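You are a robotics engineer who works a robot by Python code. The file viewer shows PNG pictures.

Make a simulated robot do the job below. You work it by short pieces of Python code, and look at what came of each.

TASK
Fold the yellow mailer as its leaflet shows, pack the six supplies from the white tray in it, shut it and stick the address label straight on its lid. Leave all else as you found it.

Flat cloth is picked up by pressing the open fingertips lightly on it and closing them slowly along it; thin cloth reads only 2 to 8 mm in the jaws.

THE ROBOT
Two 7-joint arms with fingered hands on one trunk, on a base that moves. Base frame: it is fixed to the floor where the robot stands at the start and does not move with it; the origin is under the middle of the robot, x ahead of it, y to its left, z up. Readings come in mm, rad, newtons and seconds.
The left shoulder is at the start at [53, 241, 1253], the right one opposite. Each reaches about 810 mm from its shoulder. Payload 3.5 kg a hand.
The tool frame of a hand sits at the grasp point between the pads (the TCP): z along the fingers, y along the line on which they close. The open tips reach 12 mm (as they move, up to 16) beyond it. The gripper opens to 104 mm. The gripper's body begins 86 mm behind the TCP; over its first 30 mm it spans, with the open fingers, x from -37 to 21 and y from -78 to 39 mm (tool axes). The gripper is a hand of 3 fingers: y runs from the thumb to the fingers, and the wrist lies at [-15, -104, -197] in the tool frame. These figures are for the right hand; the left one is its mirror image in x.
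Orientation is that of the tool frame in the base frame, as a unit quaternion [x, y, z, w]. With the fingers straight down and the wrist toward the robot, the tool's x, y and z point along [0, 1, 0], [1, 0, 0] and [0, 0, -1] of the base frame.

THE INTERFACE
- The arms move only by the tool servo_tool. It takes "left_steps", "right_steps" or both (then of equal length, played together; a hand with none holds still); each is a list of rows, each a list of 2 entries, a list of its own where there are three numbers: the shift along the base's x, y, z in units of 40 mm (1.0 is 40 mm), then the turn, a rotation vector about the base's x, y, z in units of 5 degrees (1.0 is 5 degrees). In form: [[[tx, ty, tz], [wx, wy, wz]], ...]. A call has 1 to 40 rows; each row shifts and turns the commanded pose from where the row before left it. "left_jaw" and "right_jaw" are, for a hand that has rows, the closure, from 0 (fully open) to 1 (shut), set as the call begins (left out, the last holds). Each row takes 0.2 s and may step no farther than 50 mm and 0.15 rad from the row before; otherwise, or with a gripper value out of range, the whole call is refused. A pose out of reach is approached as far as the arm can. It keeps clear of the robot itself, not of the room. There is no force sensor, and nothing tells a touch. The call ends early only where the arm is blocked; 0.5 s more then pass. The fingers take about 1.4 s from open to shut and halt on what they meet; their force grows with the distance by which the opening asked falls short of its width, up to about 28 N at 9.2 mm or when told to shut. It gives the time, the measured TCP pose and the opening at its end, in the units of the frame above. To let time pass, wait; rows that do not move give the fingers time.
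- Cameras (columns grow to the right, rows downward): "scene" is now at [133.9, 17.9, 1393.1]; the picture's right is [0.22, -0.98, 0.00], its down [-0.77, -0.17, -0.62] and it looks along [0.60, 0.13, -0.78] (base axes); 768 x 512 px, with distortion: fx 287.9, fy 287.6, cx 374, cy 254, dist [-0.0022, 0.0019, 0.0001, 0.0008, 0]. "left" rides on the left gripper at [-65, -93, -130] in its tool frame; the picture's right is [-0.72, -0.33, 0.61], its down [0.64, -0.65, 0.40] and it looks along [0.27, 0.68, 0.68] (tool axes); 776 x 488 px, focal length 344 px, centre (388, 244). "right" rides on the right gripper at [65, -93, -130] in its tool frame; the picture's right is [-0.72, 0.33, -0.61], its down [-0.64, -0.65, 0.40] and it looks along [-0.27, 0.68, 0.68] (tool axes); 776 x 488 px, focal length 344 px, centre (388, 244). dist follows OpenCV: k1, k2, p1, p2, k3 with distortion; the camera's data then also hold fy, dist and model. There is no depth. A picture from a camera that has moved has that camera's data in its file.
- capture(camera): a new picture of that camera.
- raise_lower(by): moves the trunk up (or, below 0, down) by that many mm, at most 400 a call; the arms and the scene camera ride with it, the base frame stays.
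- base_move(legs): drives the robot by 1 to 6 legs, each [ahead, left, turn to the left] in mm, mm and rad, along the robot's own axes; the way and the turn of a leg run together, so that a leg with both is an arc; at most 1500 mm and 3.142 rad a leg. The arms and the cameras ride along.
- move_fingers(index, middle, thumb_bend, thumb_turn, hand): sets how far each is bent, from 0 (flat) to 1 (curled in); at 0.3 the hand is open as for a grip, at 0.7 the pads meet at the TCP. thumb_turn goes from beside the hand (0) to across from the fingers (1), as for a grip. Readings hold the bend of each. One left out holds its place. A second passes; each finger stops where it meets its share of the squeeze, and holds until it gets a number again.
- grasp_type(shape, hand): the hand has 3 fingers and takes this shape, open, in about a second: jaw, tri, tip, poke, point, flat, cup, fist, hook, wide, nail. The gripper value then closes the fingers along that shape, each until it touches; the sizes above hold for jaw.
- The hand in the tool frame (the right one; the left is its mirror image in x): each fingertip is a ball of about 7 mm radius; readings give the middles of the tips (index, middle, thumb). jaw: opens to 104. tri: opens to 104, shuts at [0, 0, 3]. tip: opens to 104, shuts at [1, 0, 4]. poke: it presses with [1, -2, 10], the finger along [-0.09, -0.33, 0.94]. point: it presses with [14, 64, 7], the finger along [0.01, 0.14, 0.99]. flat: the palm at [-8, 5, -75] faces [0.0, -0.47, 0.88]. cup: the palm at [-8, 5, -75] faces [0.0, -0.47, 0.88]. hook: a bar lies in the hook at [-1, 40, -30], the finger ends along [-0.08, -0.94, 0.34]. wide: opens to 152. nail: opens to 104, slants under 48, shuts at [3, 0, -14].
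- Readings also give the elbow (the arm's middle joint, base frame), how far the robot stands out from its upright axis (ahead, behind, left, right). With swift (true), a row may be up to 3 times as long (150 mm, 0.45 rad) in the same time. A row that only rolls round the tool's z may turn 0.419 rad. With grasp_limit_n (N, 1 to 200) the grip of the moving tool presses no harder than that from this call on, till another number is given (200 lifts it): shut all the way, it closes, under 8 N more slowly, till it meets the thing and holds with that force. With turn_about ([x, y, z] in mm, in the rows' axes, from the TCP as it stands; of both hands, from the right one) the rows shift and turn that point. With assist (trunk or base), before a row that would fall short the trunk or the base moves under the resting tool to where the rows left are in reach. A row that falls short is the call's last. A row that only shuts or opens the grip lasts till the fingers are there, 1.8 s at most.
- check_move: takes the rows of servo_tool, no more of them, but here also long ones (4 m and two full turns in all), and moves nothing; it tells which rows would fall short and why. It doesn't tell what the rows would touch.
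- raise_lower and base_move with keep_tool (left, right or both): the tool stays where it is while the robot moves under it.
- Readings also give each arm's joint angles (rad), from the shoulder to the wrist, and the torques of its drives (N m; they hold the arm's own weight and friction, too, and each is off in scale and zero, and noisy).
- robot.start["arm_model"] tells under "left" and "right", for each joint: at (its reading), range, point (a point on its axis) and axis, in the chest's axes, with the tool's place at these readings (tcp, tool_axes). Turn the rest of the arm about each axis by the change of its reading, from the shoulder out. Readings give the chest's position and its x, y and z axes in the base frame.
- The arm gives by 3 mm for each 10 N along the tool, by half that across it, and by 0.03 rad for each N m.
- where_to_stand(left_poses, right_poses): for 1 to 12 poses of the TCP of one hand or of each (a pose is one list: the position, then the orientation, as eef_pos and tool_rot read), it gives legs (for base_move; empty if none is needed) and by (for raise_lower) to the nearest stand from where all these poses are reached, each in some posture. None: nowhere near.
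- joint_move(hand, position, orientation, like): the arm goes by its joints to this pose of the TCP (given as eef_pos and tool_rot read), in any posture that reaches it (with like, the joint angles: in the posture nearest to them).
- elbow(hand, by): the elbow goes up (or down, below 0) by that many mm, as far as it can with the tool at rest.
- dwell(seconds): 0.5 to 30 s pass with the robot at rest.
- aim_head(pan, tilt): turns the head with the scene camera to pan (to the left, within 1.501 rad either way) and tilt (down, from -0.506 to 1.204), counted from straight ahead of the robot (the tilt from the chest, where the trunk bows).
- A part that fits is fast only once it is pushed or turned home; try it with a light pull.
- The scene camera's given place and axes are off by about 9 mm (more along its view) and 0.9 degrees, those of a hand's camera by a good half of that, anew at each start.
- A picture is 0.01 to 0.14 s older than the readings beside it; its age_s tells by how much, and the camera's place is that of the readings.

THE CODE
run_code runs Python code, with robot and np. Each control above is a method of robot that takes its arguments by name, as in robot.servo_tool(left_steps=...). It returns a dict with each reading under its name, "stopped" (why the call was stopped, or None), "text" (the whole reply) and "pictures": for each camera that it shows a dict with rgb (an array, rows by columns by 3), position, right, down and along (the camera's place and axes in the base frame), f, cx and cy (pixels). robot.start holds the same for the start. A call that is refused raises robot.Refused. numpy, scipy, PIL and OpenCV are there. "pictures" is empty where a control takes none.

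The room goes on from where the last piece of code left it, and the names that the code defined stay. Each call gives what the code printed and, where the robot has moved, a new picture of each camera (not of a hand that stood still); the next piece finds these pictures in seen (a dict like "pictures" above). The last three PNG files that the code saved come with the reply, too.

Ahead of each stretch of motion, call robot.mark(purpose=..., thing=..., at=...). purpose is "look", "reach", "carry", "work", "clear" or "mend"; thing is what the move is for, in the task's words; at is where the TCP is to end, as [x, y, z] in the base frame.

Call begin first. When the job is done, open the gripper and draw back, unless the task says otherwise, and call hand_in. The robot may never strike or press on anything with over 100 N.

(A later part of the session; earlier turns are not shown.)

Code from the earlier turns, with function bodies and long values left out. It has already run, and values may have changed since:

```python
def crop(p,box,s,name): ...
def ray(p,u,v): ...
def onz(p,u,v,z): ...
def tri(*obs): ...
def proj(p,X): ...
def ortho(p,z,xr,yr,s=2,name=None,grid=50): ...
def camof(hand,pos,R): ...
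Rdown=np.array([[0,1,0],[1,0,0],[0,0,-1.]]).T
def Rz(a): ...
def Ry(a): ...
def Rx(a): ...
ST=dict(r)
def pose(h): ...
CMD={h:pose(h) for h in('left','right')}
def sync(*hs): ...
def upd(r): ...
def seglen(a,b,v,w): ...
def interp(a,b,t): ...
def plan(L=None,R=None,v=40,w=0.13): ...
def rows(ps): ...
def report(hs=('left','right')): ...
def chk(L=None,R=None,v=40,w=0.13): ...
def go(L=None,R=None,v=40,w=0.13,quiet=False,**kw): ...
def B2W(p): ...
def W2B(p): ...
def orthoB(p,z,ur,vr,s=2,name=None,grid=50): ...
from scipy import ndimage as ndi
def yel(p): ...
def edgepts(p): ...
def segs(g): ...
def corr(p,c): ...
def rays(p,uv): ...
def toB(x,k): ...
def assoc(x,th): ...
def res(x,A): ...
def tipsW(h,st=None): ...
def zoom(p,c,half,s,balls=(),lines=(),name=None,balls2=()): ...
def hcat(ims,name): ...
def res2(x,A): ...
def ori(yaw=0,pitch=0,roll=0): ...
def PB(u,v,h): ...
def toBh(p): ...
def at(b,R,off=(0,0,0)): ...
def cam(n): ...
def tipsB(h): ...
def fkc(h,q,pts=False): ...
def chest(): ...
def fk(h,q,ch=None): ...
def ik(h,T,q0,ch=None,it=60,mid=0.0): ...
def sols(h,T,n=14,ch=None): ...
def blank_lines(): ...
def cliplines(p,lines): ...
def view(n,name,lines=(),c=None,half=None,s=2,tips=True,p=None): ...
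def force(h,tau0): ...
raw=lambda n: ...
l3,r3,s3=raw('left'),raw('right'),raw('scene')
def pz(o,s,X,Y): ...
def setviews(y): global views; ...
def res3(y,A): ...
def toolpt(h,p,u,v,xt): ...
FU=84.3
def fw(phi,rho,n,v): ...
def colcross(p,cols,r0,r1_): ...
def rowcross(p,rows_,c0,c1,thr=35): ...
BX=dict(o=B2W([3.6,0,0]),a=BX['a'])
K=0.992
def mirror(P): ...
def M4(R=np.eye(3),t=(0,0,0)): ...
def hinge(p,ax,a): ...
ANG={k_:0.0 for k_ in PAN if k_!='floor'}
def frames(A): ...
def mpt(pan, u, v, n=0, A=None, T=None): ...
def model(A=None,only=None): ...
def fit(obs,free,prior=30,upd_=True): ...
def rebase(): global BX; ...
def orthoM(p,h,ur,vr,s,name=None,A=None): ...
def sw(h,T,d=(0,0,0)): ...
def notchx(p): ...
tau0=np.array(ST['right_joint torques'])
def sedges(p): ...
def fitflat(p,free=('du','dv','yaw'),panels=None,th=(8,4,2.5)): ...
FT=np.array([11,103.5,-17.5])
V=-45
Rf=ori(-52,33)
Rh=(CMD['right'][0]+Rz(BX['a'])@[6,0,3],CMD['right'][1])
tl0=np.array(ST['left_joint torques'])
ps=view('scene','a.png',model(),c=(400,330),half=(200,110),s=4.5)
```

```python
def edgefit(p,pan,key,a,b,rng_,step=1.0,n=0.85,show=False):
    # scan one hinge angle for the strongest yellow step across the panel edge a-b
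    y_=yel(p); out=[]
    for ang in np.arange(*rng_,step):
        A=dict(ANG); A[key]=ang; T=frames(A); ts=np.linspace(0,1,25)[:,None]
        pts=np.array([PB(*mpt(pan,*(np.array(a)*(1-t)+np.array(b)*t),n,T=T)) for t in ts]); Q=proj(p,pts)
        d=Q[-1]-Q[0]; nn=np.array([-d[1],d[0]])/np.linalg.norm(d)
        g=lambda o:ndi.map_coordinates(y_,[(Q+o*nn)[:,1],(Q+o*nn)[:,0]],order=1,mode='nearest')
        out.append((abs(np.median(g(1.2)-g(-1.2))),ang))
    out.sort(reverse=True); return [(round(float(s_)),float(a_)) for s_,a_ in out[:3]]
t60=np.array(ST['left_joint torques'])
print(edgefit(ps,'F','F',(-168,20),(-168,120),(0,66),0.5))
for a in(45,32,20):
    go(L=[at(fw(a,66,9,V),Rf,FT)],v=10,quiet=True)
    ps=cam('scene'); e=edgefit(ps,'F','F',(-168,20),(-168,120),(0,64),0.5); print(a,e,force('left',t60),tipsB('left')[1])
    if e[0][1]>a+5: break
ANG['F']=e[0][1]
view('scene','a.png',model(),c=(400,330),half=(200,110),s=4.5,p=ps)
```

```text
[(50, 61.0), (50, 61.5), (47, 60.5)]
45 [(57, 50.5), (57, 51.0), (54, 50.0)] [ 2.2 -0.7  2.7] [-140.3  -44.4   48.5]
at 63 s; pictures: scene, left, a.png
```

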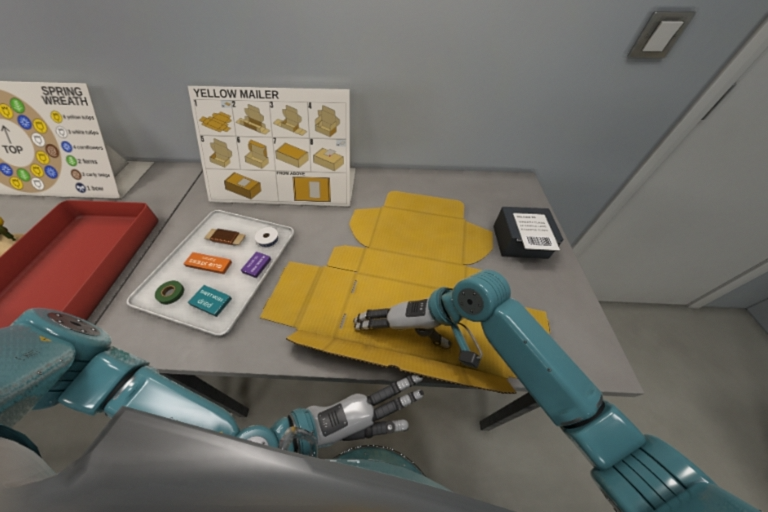

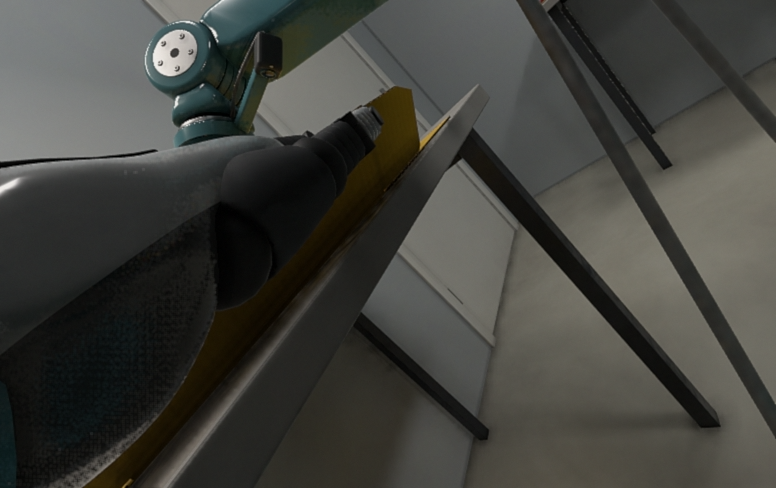

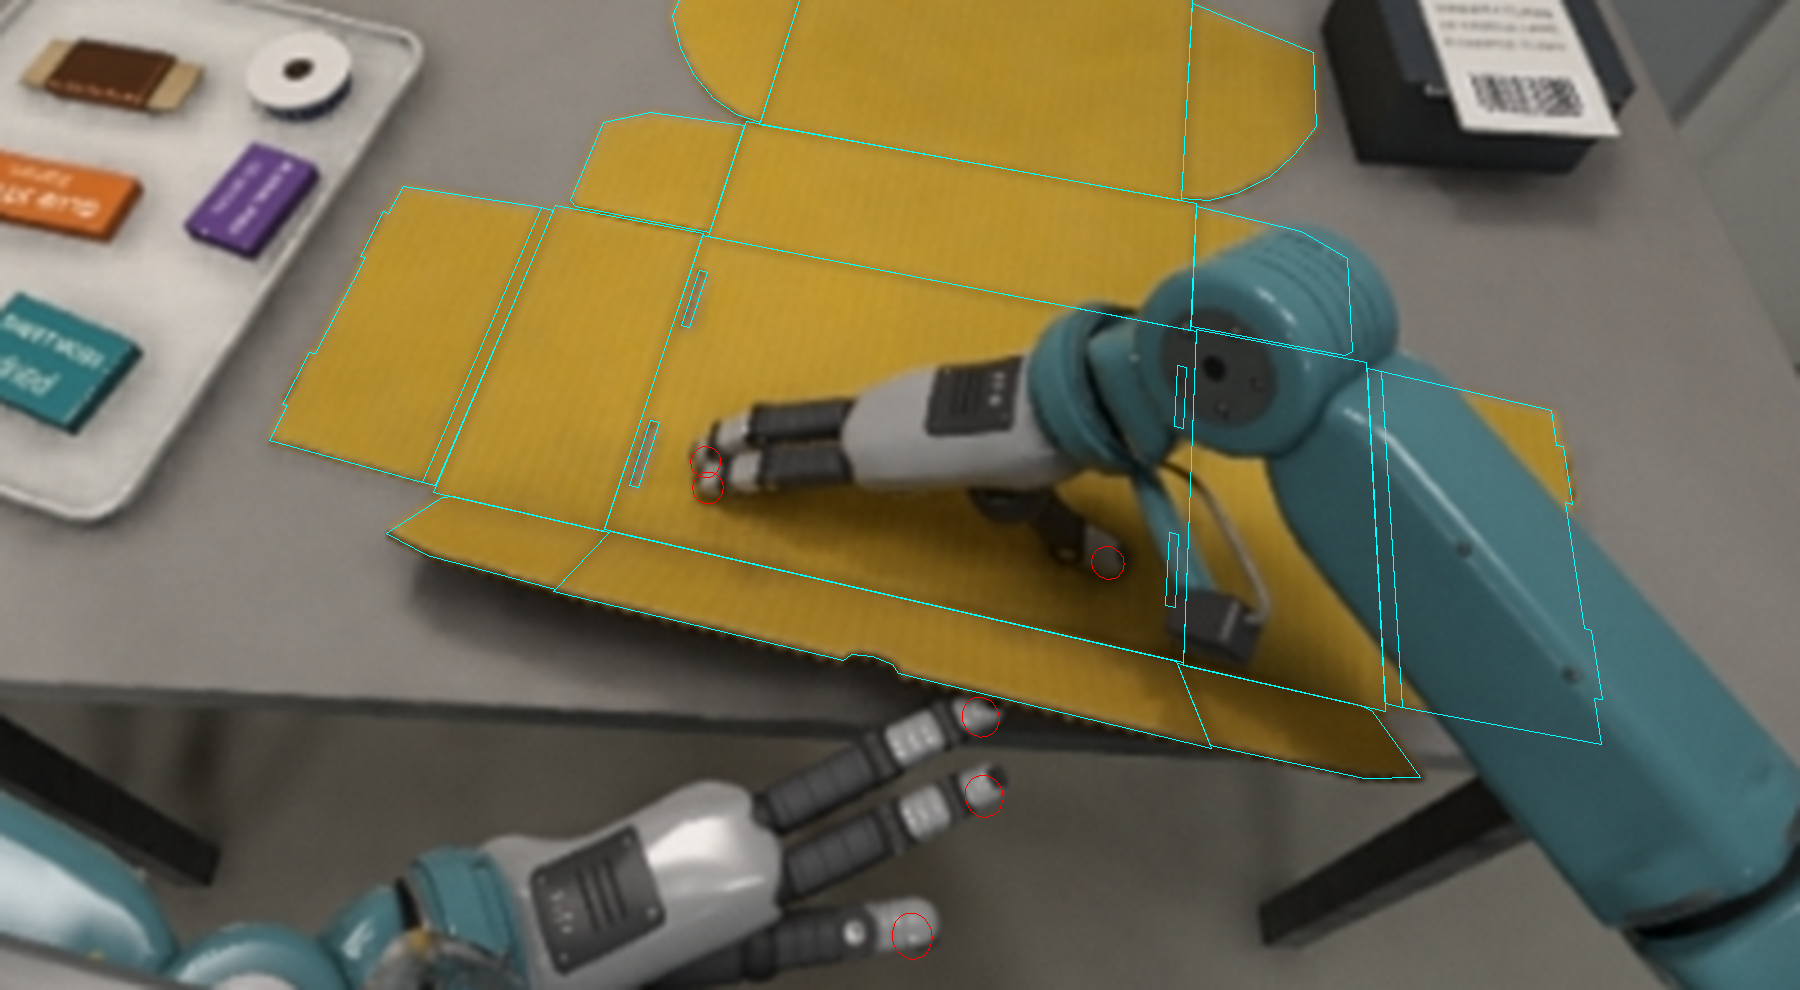

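```python
for a in(30,17):
    go(L=[at(fw(a,66,9,V),Rf,FT)],v=10,quiet=True)
    ps=cam('scene'); e=edgefit(ps,'F','F',(-168,20),(-168,120),(0,64),0.5); t=tipsB('left')[1]
    fa=np.degrees(np.arctan2(t[2]-1,-FU-t[0]))+9.8; print(a,e,force('left',t60),t,round(fa,1))
    if e[0][1]>fa+4: break
ANG['F']=e[0][1]
```

```text
30 [(61, 34.5), (61, 35.0), (60, 34.0)] [ 4.6 -0.2  2.9] [-146.8  -44.5   31.9] 36.1
17 [(64, 27.0), (63, 26.5), (63, 27.5)] [4.9 1.2 5.7] [-150.   -44.2   15.3] 22.1
at 65 s; pictures: scene, left
```

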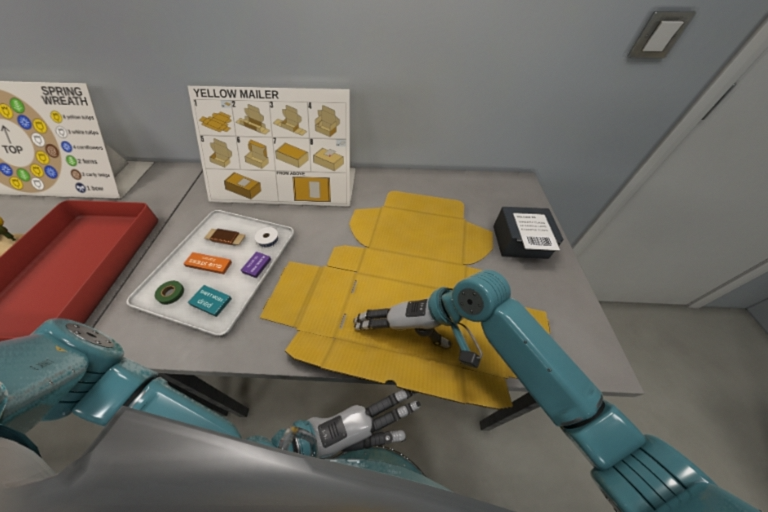

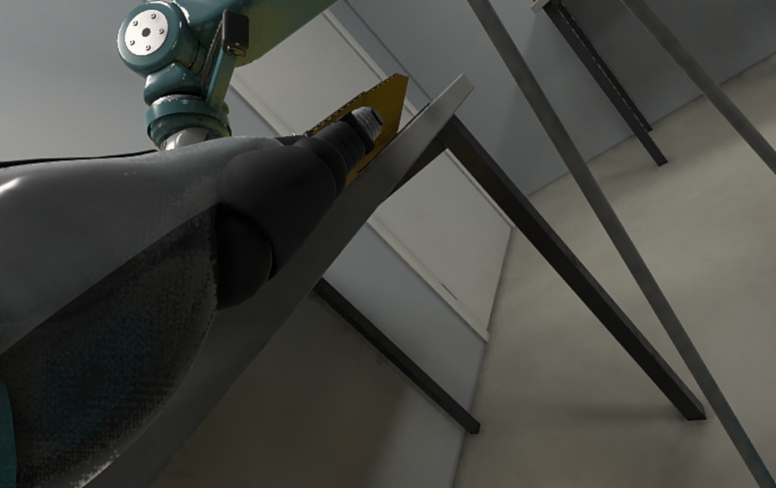

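```python
print(edgefit(cam('scene'),'F','F',(-168,20),(-168,120),(0,64),0.5))
Rh=ori(90,-1.3)
Rw=[at((-46,-11,2),Rh),at((30,-15,2),Rh),at((30,-15,-19),Rh)]
Lw=[at(fw(a,65,9,V),Rf,FT) for a in(30,45,60,75,90,105,118,130)]
o=chk(R=Rw); o2=chk(L=Lw)
if 'every row' in o['text'] and 'every row' in o2['text']:
    robot.mark(purpose="reach",thing="floor of the mailer (hold it further back)",at=Rw[-1][0])
    go(R=Rw,v=[18,40,8])
    ps=cam('scene'); fitflat(ps,panels=['tuck','Wl','Wr','Il','Ir','eBl','eBr'])
    robot.mark(purpose="work",thing="front wall: fold up and overbend",at=Lw[-1][0])
    go(L=Lw,v=17); print(tipsB('left'))
    ANG['F']=130
    ps=view('scene','a.png',model(),c=(400,320),half=(200,110),s=4.5); pr=view('right','b.png',model())
```

```text
[(64, 27.0), (63, 26.5), (63, 27.5)]
every row is in reach
right fingertips at the last pose, as now bent (base frame): [[539.0, 323.0, 826.0], [554.0, 325.0, 820.0], [504.0, 144.0, 822.0]]
every row is in reach
left fingertips at the last pose, as now bent (base frame): [[415.0, 223.0, 882.0], [441.0, 221.0, 883.0], [372.0, 253.0, 879.0]]
right [526.  228.3 811.1] err [-0.3  1.6  8.4] rot err [ 0.3 -0.5  0.3] w 166.4 q [0.688, 0.127, -0.754, 1.262, 0.988, -1.255, -0.97]
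{'du': -0.3, 'dv': 0.4, 'yaw': -0.0} 156 207 0.22
left [399.4 290.7 808.2] err [-3.   3.7  1. ] rot err [-0.3 -0.8 -0.5] w 96.2 q [0.777, 0.768, -1.873, 1.934, -1.147, -0.586, 1.915]
[[ -79.6  -48.4   60.1]
 [ -53.9  -44.    69.5]
 [-129.7  -29.9   57. ]]
at 70 s; pictures: scene, right, left, a.png, b.png
```

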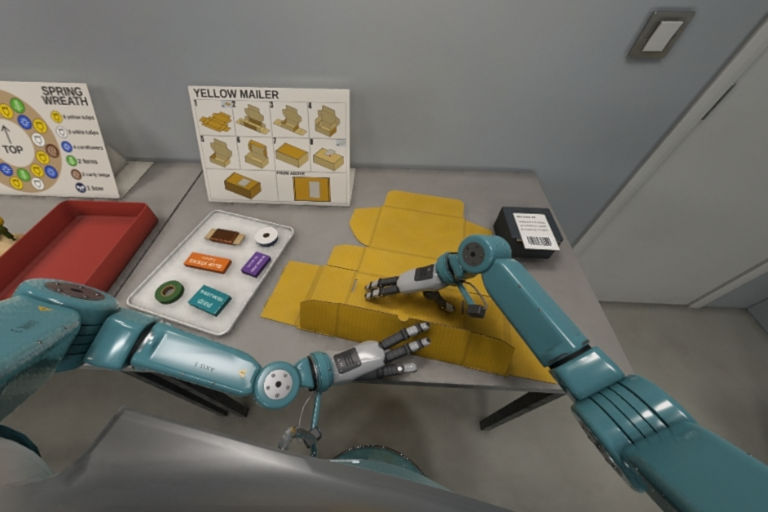

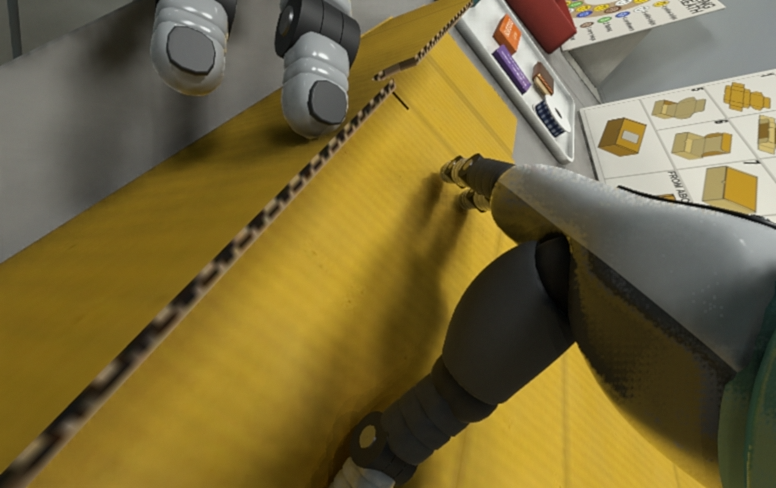

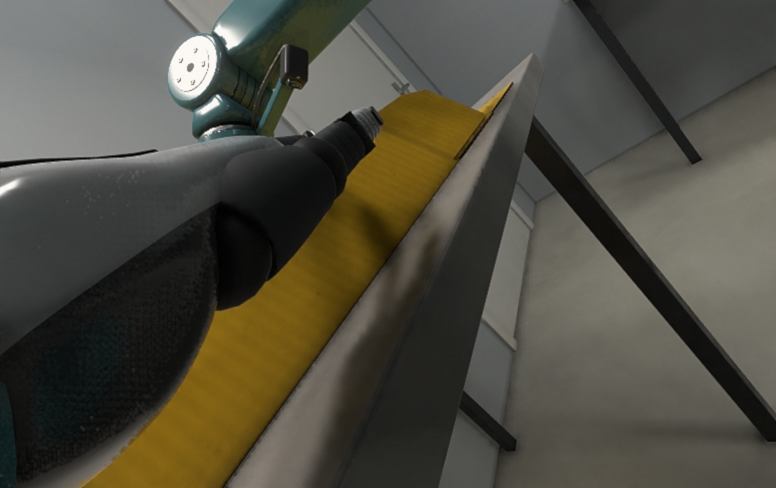

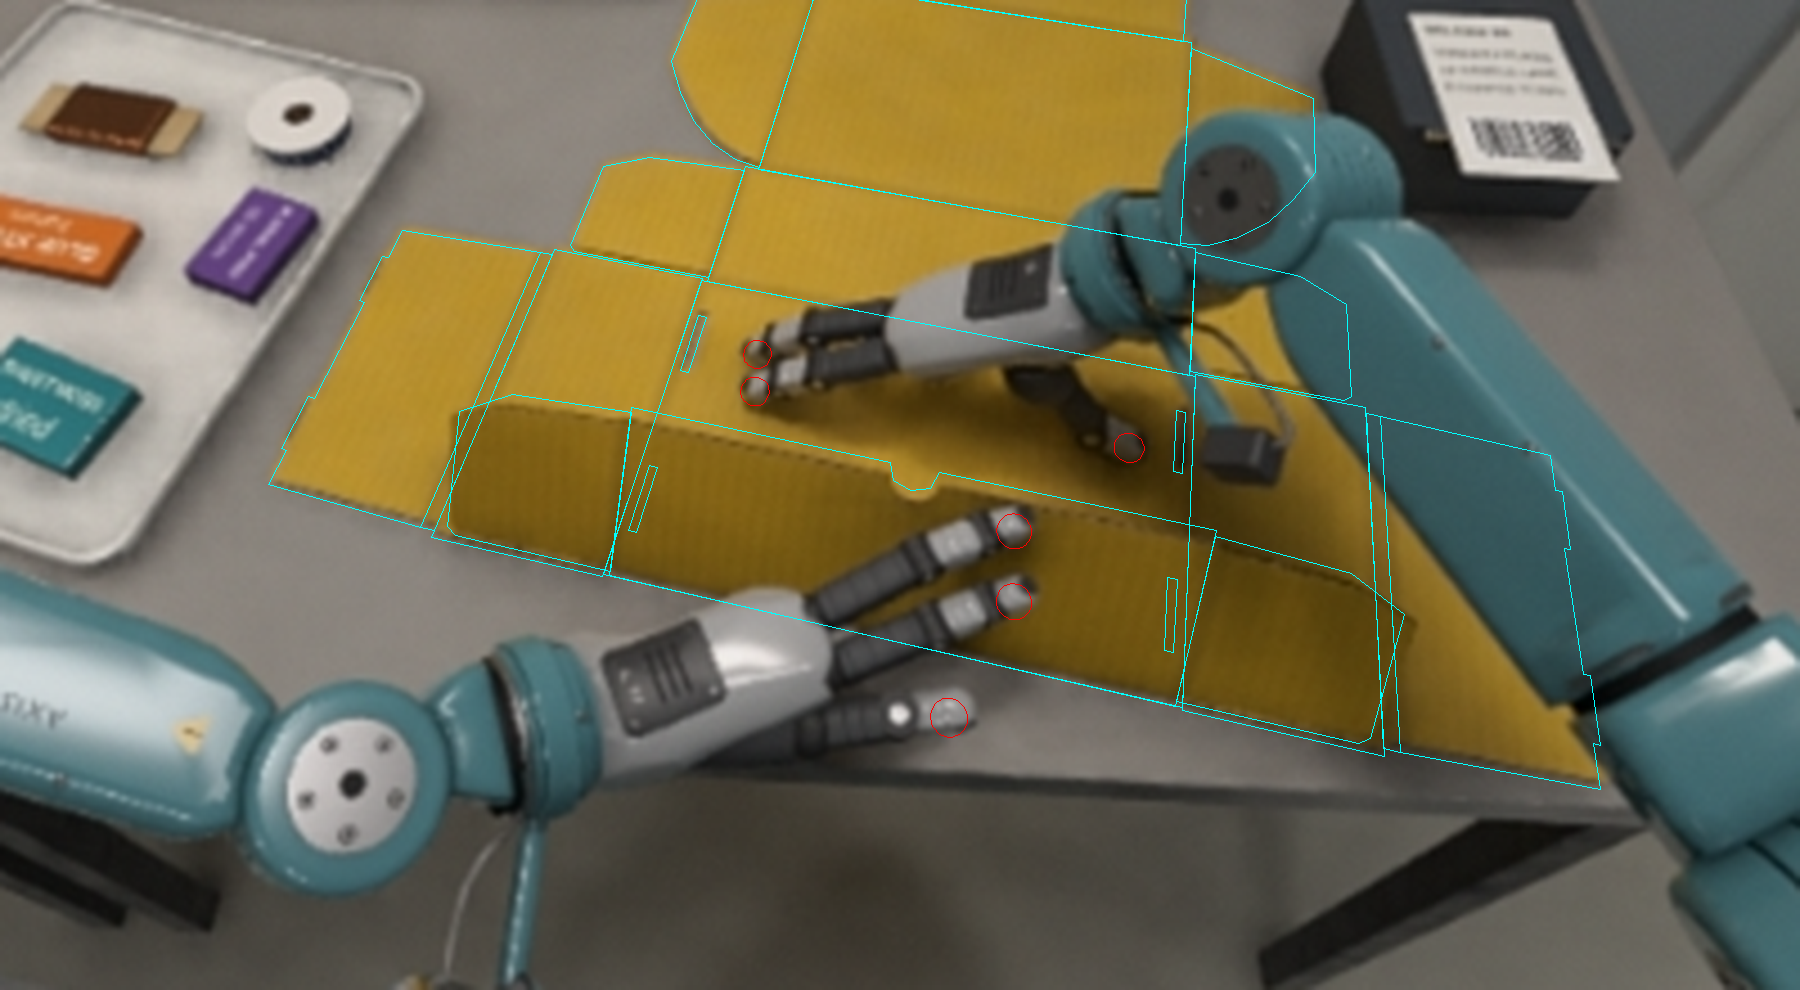

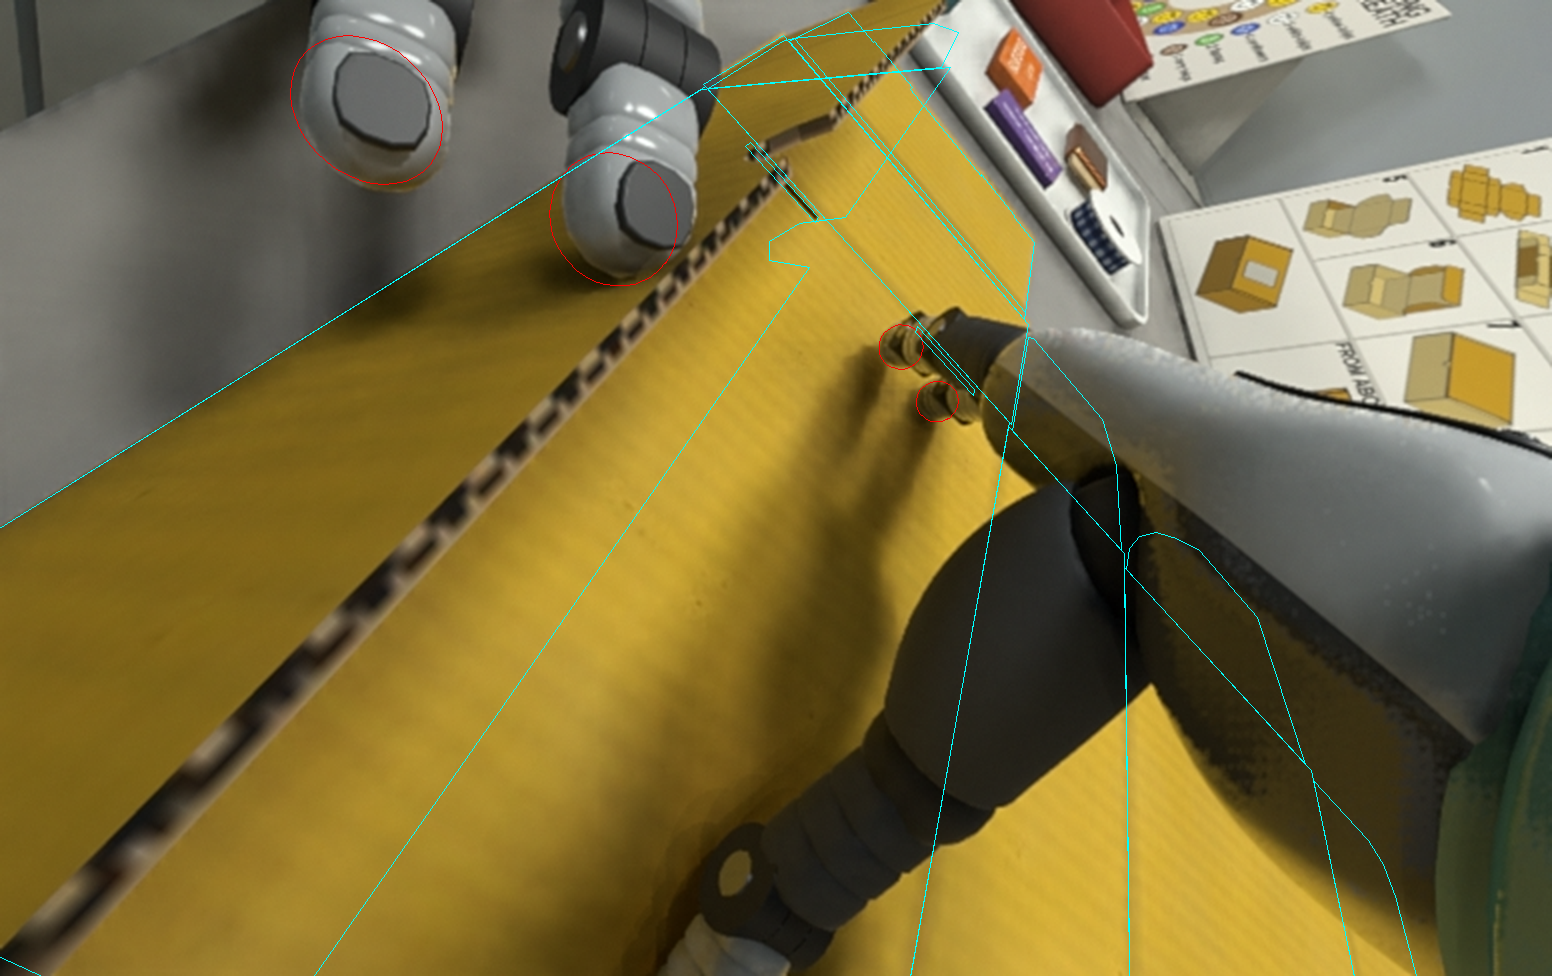

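```python
def scanedge(p,pan,key,a,b,rng_,step=0.5):
    # find the cut edge (dark flutes, little yellow) of a panel in a close hand picture
    y_=yel(p)/(p['rgb'].astype(float).mean(-1)+10); out=[]
    for ang in np.arange(*rng_,step):
        A=dict(ANG); A[key]=ang; T=frames(A); ts=np.linspace(0,1,60)[:,None]
        Q=proj(p,np.array([PB(*mpt(pan,*(np.array(a)*(1-t)+np.array(b)*t),0,T=T)) for t in ts])); ok=(Q>2).all(1)&(Q[:,0]<774)&(Q[:,1]<486)
        if ok.sum()<15: continue
        g=ndi.map_coordinates(p['rgb'].astype(float).mean(-1),[Q[ok,1],Q[ok,0]],order=1); out.append((np.abs(np.diff(g)).mean(),ang))
    out.sort(reverse=True); return [(round(float(s_)),float(a_)) for s_,a_ in out[:3]]
print(scanedge(pr,'F','F',(-168,-14),(-168,-110),(70,150)))
go(L=[at(fw(143,60,9,V),Rf,FT)],v=8)
pr=cam('right'); print(scanedge(pr,'F','F',(-168,-14),(-168,-110),(70,150)),tipsB('left'))
robot.mark(purpose="clear",thing="front wall",at=at(fw(70,66,12,V),Rf,FT)[0])
go(L=[at(fw(a,64,10,V),Rf,FT) for a in(120,100,82,68)],v=18)
pr=cam('right'); e=scanedge(pr,'F','F',(-168,-14),(-168,-110),(60,150)); print(e,tipsB('left'))
ps=cam('scene'); print(edgefit(ps,'F','F',(-168,20),(-168,120),(60,120),0.5))
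```

```text
[(40, 118.5), (35, 119.5), (28, 99.5)]
left [408.7 287.5 797.7] err [-1.1  2.5  2.8] rot err [-0.7 -0.7 -0.2] w 96.2 q [0.78, 0.742, -1.881, 1.869, -1.21, -0.586, 2.0]
[(31, 132.5), (27, 133.0), (23, 103.0)] [[ -69.5  -48.2   50.1]
 [ -43.2  -42.3   55.4]
 [-119.7  -30.    46.8]]
left [335.2 307.8 807.1] err [-1.7  2.1 -0.1] rot err [-0.2 -0.4  0. ] w 96.2 q [0.672, 0.791, -1.951, 2.039, -1.194, -0.733, 1.822]
[(7, 115.0), (6, 119.0), (6, 116.5)] [[-144.9  -49.3   58.8]
 [-119.5  -43.8   59.4]
 [-195.2  -31.2   56.1]]
[(47, 69.5), (46, 69.0), (44, 70.0)]
at 73 s; pictures: scene, left
```

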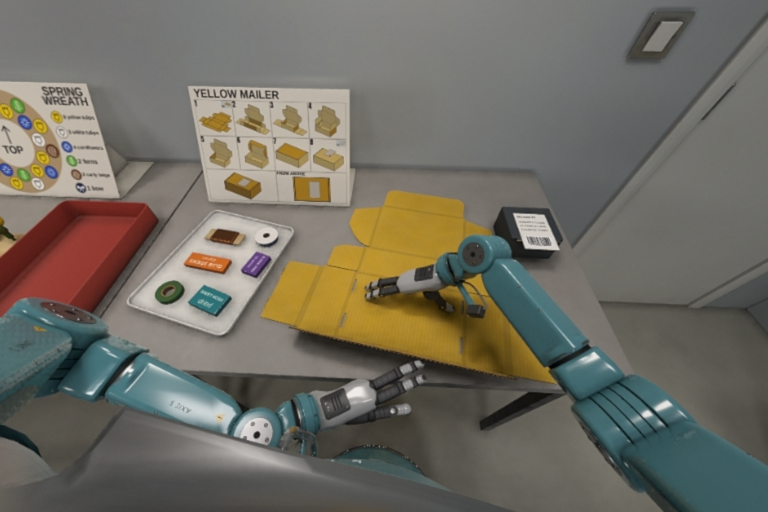

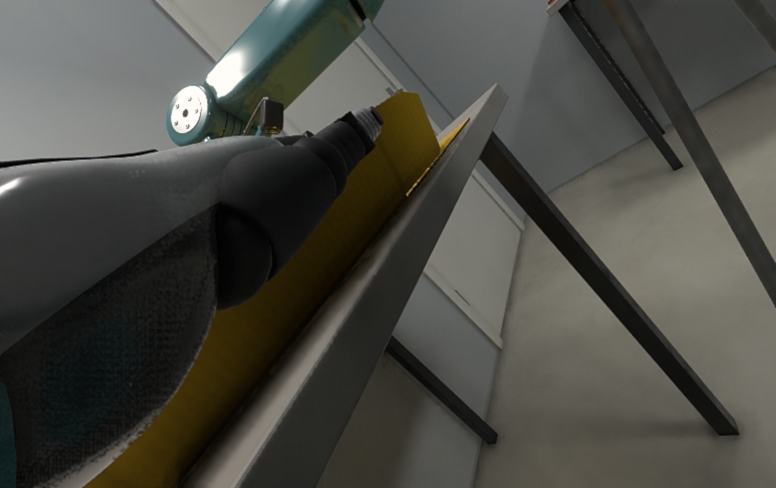

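```python
go(L=[at(fw(55,64,10,V),Rf,FT)],v=18)
ps=cam('scene'); e=edgefit(ps,'F','F',(-168,20),(-168,120),(45,120),0.5); print(e,tipsB('left')[1])
ANG['F']=e[0][1]
view('scene','a.png',model(),c=(400,340),half=(160,60),s=5,p=ps); pr=view('right','b.png',model())
```

```text
left [324.4 311.4 800. ] err [-1.3  2.5  1.7] rot err [-0.2 -0.2 -0. ] w 96.2 q [0.635, 0.782, -1.957, 2.019, -1.236, -0.749, 1.836]
[(49, 67.0), (48, 67.5), (46, 66.5)] [-130.8  -43.3   52.3]
at 74 s; pictures: scene, left, a.png, b.png
```

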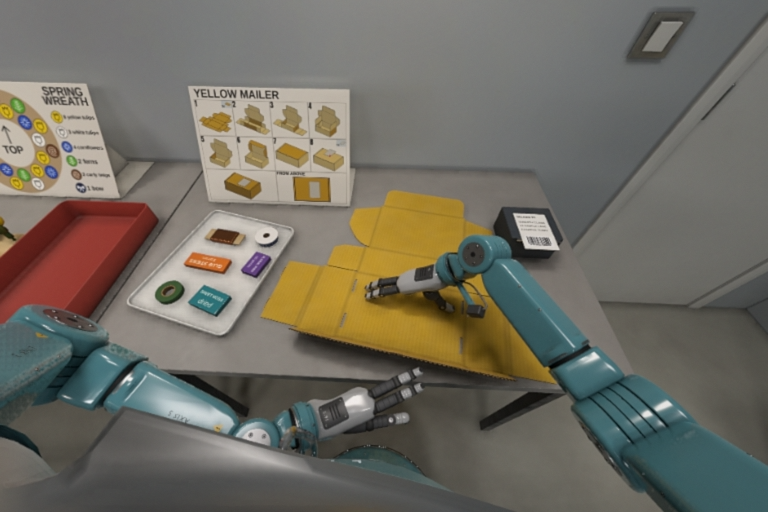

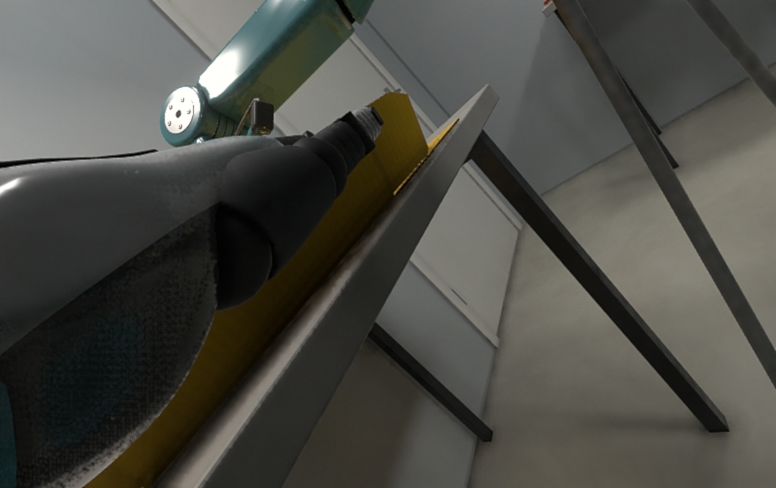

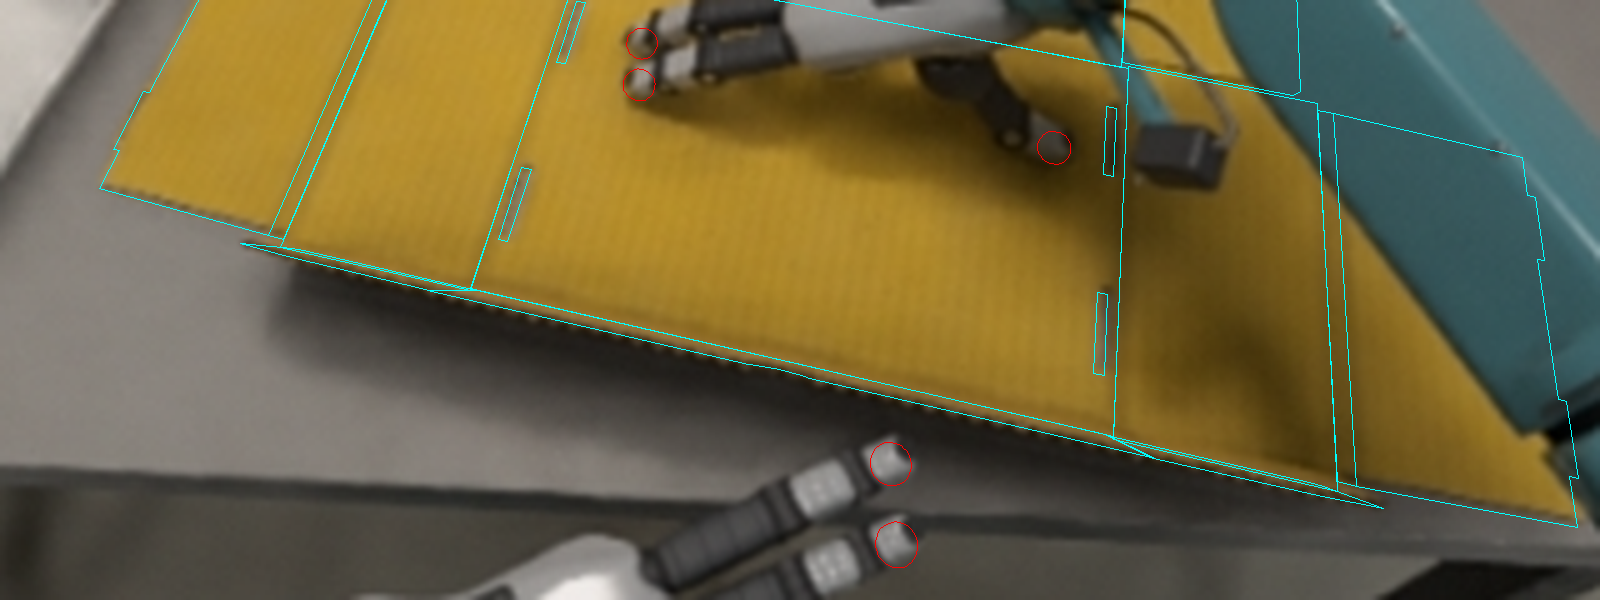

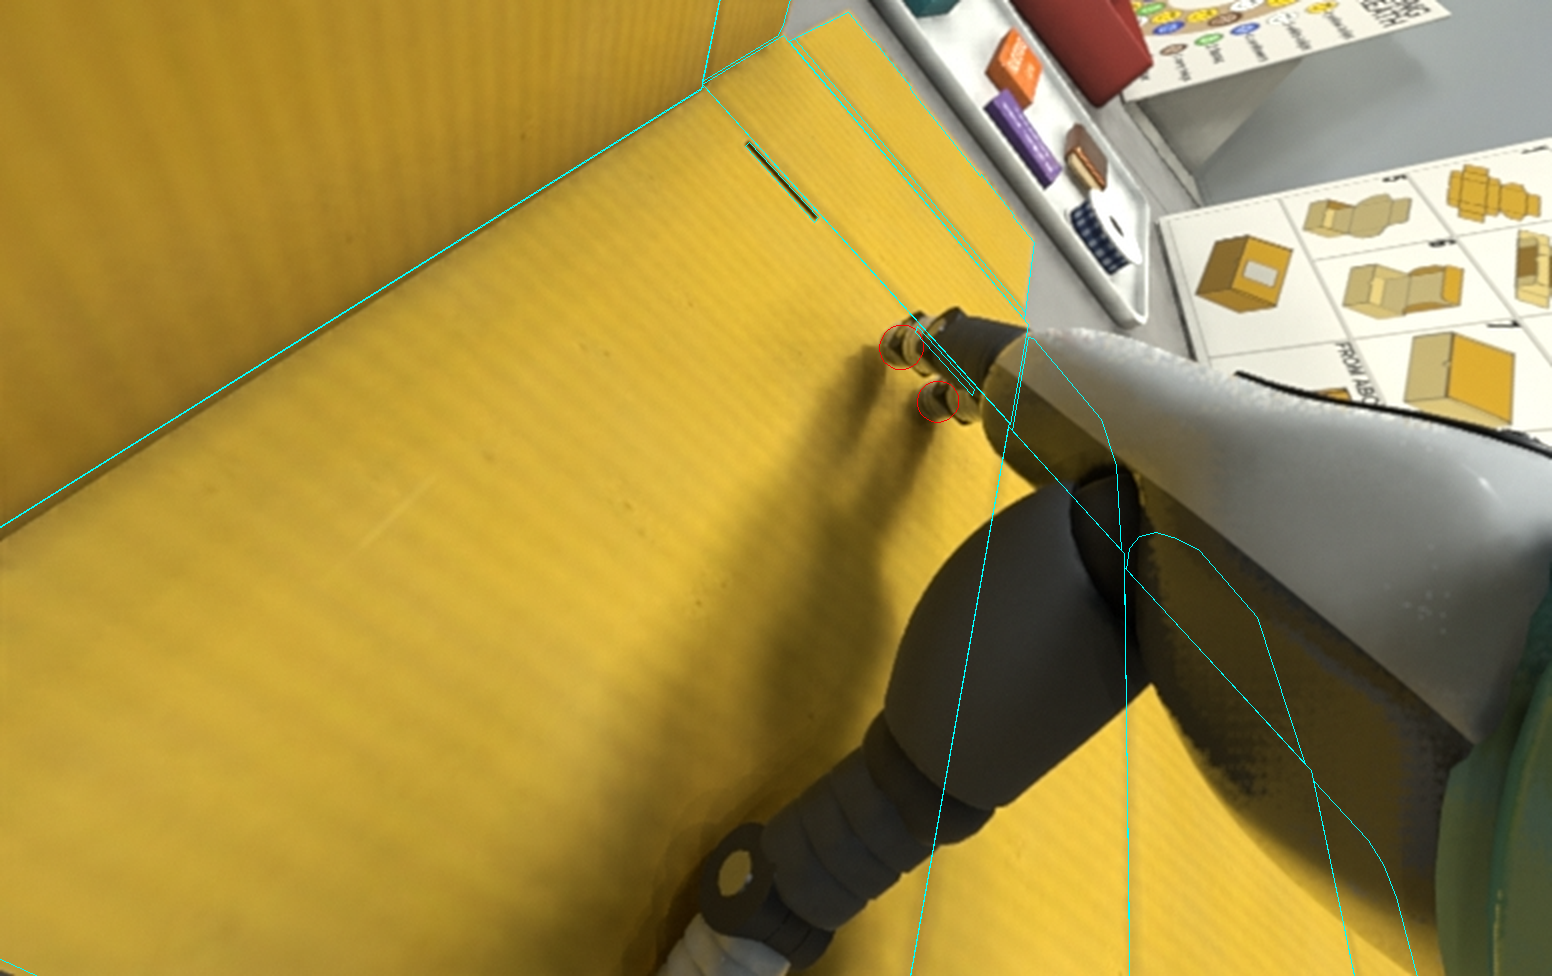

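```python
FI=np.array([10,91.5,-20.7])
def pinchF(A,v=35,rho=64,r=-45,back=0):
    T=frames(A); M=T['F']; Rb=M[:3,:3]@Ry(-90)@Rx(r)@Rdown
    p=mpt('F',-85-rho/K,v,T=T); R=Rz(BX['a'])@Rb; return (PB(*p)-R[:,2]*back,R)
T0=pinchF(ANG); print(toBh(T0[0]),np.abs(T0[1]-ori(0,23,-45)).max())
def standch(turn=0,fwd=0,left=0,dz=0):
    c,Rc=chest(); x_,y_,th=ST['robot x, y, heading']; b=np.array([x_,y_,0]); return b+Rz(turn)@(c-b)+Rz(np.degrees(th))@[fwd,left,dz],Rz(turn)@Rc
def best(h,T,ch):
    s_=sols(h,T,8,ch); return [(o[0].round(1).tolist(),round(o[1],2),o[2].round().tolist()) for o in s_[:2]]
ch=standch(15,0,0,-70)
Ttop=(PB(-58,35,214),Rz(BX['a'])@Rx(-7)@Ry(20)@Rz(-BX['a'])@T0[1])
for n,h,T in[('pinch','left',T0),('top','left',Ttop),('Lhold','left',at((0,60,10),ori(-85,35))),('wait','right',at((135,-240,40),ori(86,18),FI)),('in','right',at((146,-105,10),ori(86,20),FI)),('end','right',at((22,-100,14),ori(88,5),FI))]:
    print(n,best(h,T,ch))
```

```text
[-109.62   35.16   59.76] 0.0005242176516648822
pinch [([0.1, 0.6, -0.9, 2.3, 0.1, -0.5, 1.1], np.float64(0.23), [-459.0, 375.0, 101.0]), ([0.3, 0.7, -1.1, 2.3, -0.2, -0.5, 1.5], np.float64(0.23), [-423.0, 410.0, 125.0])]
top [([1.0, 0.7, -1.1, 2.3, 0.8, -1.0, 1.6], np.float64(0.17), [-281.0, 437.0, 223.0]), ([0.8, 0.5, -0.9, 2.3, -2.4, 1.1, -1.7], np.float64(0.17), [-291.0, 408.0, 177.0])]
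Lhold [([1.2, 0.4, -1.7, 1.2, -0.4, 0.8, 1.3], np.float64(0.81), [-225.0, 383.0, 228.0]), ([0.7, 0.3, -0.8, 1.2, -1.3, 1.2, 1.7], np.float64(0.66), [-271.0, 331.0, 138.0])]
wait [([1.0, 1.1, -1.3, 0.8, -0.5, 1.3, 1.2], np.float64(0.71), [-107.0, -443.0, 267.0]), ([0.8, 1.0, -0.8, 0.8, -0.9, 1.4, 1.3], np.float64(0.62), [-118.0, -438.0, 239.0])]
in [([1.1, 0.9, -1.5, 1.0, -0.5, 1.0, 1.3], np.float64(0.93), [-83.0, -404.0, 249.0]), ([0.9, 0.9, -1.0, 1.0, -0.8, 1.1, 1.4], np.float64(0.93), [-99.0, -401.0, 218.0])]
end [([0.9, 1.3, -1.3, 1.8, 1.9, -0.7, -1.1], np.float64(0.71), [-149.0, -485.0, 285.0]), ([0.2, 0.9, -0.2, 1.8, -1.6, 1.2, 2.1], np.float64(0.71), [-204.0, -450.0, 171.0])]
at 74 s; pictures: none, as the robot has not moved
```

```python
robot.mark(purpose="reach",thing="front wall (to lift the blank) and back wall",at=pinchF(ANG,back=55)[0])
Lw=[at((-175,20,60),ori(-35,30,-10)),pinchF(ANG,back=75)]
Rw=[at((30,-18,15),ori(90,0)),at((40,-200,45),ori(87,15))]
o=chk(L=Lw,R=Rw)
if 'every row' in o['text']:
    go(L=Lw[:1],R=Rw[:1])
    upd(robot.grasp_type(shape='jaw',hand='left'))
    go(L=Lw[1:],R=Rw[1:],left_jaw=0.5)
    o=upd(robot.base_move(legs=[[0,0,0.262]],keep_tool='both')); print(o['stopped'],o['robot x, y, heading'])
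    o=upd(robot.raise_lower(by=-70,keep_tool='both')); print(o['stopped'],o['chest position'],o['chest axes'])
    upd(robot.aim_head(pan=-0.17,tilt=0.93))
    upd(robot.grasp_type(shape='flat',hand='right'))
    upd(robot.move_fingers(thumb_bend=1.0,thumb_turn=0.1,hand='right')); print(ST['right_fingertips'],ST['right_bend'])
    report()
```

```text
every row is in reach
left fingertips at the last pose, as now bent (base frame): [[477.0, 360.0, 993.0], [497.0, 367.0, 978.0], [427.0, 369.0, 1011.0]]
right fingertips at the last pose, as now bent (base frame): [[499.0, 131.0, 916.0], [526.0, 130.0, 910.0], [456.0, -36.0, 860.0]]
left [337.3 319.4 884.9] err [-1.4  2.9  3.2] rot err [-0.1  0.  -0.2] w 96.2 q [0.695, 0.89, -1.918, 2.375, -0.894, -0.939, 1.67]
right [525.7 221.3 836.9] err [ 0.2 -2.5  0.2] rot err [ 0.2 -0.   0.3] w 166.0 q [0.695, 0.161, -0.731, 1.351, 1.011, -1.312, -0.923]
left [399.9 371.8 931.2] err [-0.5  1.9  0.9] rot err [ 0.  -0.4 -0.2] w 51.2 q [0.599, 1.192, -1.705, 2.4, -1.11, -0.785, 2.534]
right [484.3  44.2 868. ] err [-0.9 -1.8  1.3] rot err [-0.  -0.2  0.2] w 165.9 q [0.538, 0.538, -0.375, 1.405, 1.503, -1.401, -1.309]
None [83.3, 343.3, 0.006]
None [131.3, 344.4, 1202.8] [[0.9915, 0.0038, -0.1302], [-0.0038, 1.0, 0.0], [0.1302, 0.0005, 0.9915]]
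[[11.9, 97.5, -24.9], [-10.4, 105.5, -19.2], [39.4, 42.3, -50.8]] [0.0, 0.0, 1.0, 0.14]
left [398.9 373.6 931.8] err [-1.5  3.7  1.5] rot err [ 0.  -0.2  0.3] w 51.3 q [0.955, 1.028, -1.754, 2.485, -0.627, -0.66, 2.192]
right [484.1  45.2 867.4] err [-1.1 -0.8  0.7] rot err [-0.2 -0.1  0.2] w 51.3 q [0.077, 0.873, 0.052, 1.836, 1.689, -1.288, -1.124]
at 86 s; pictures: scene, right, left
```

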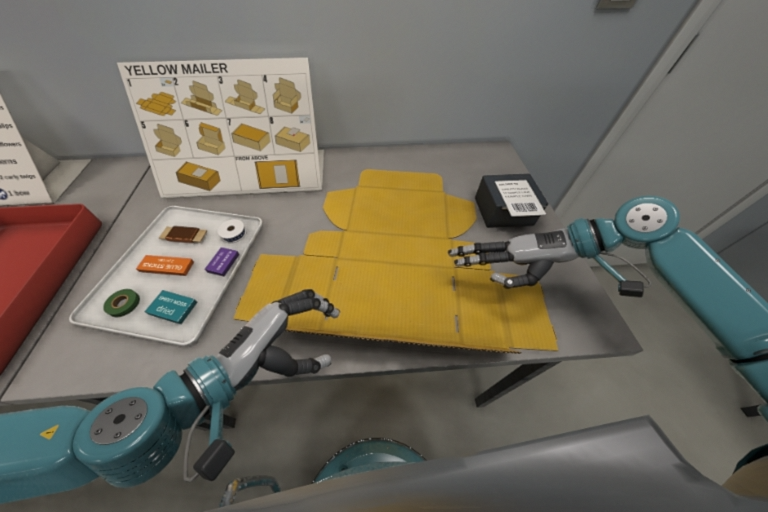

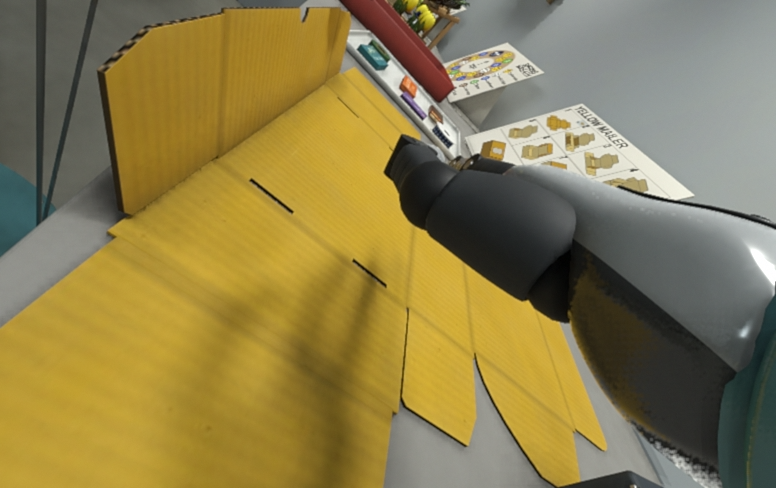

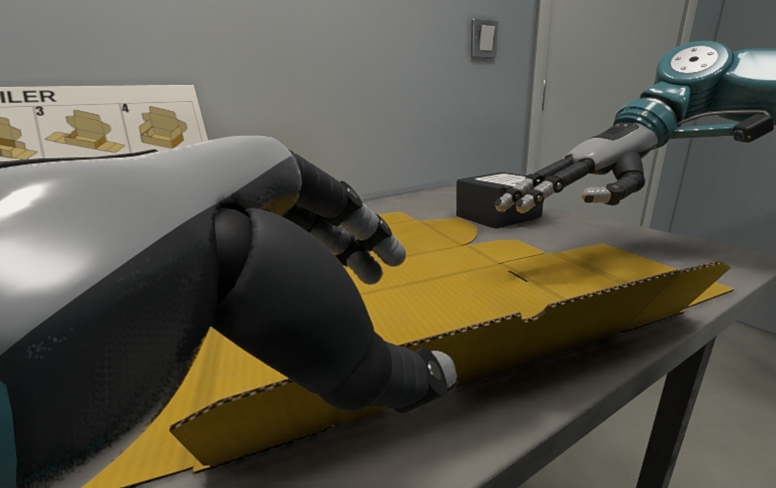

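```python
ps=cam('scene'); fitflat(ps,panels=['tuck','Wl','Wr','Il','Ir','eBl','eBr'])
pl=view('left','a.png',model()); view('scene','b.png',model(),c=(440,270),half=(220,110),s=4,p=ps)
hcat([zoom(ps,(520,262),(80,45),6),zoom(pl,(580,165),(95,55),5)],'c.png')
```

```text
{'du': 3.3, 'dv': -2.0, 'yaw': 0.4} 199 289 0.23
at 86 s; pictures: a.png, b.png, c.png
```

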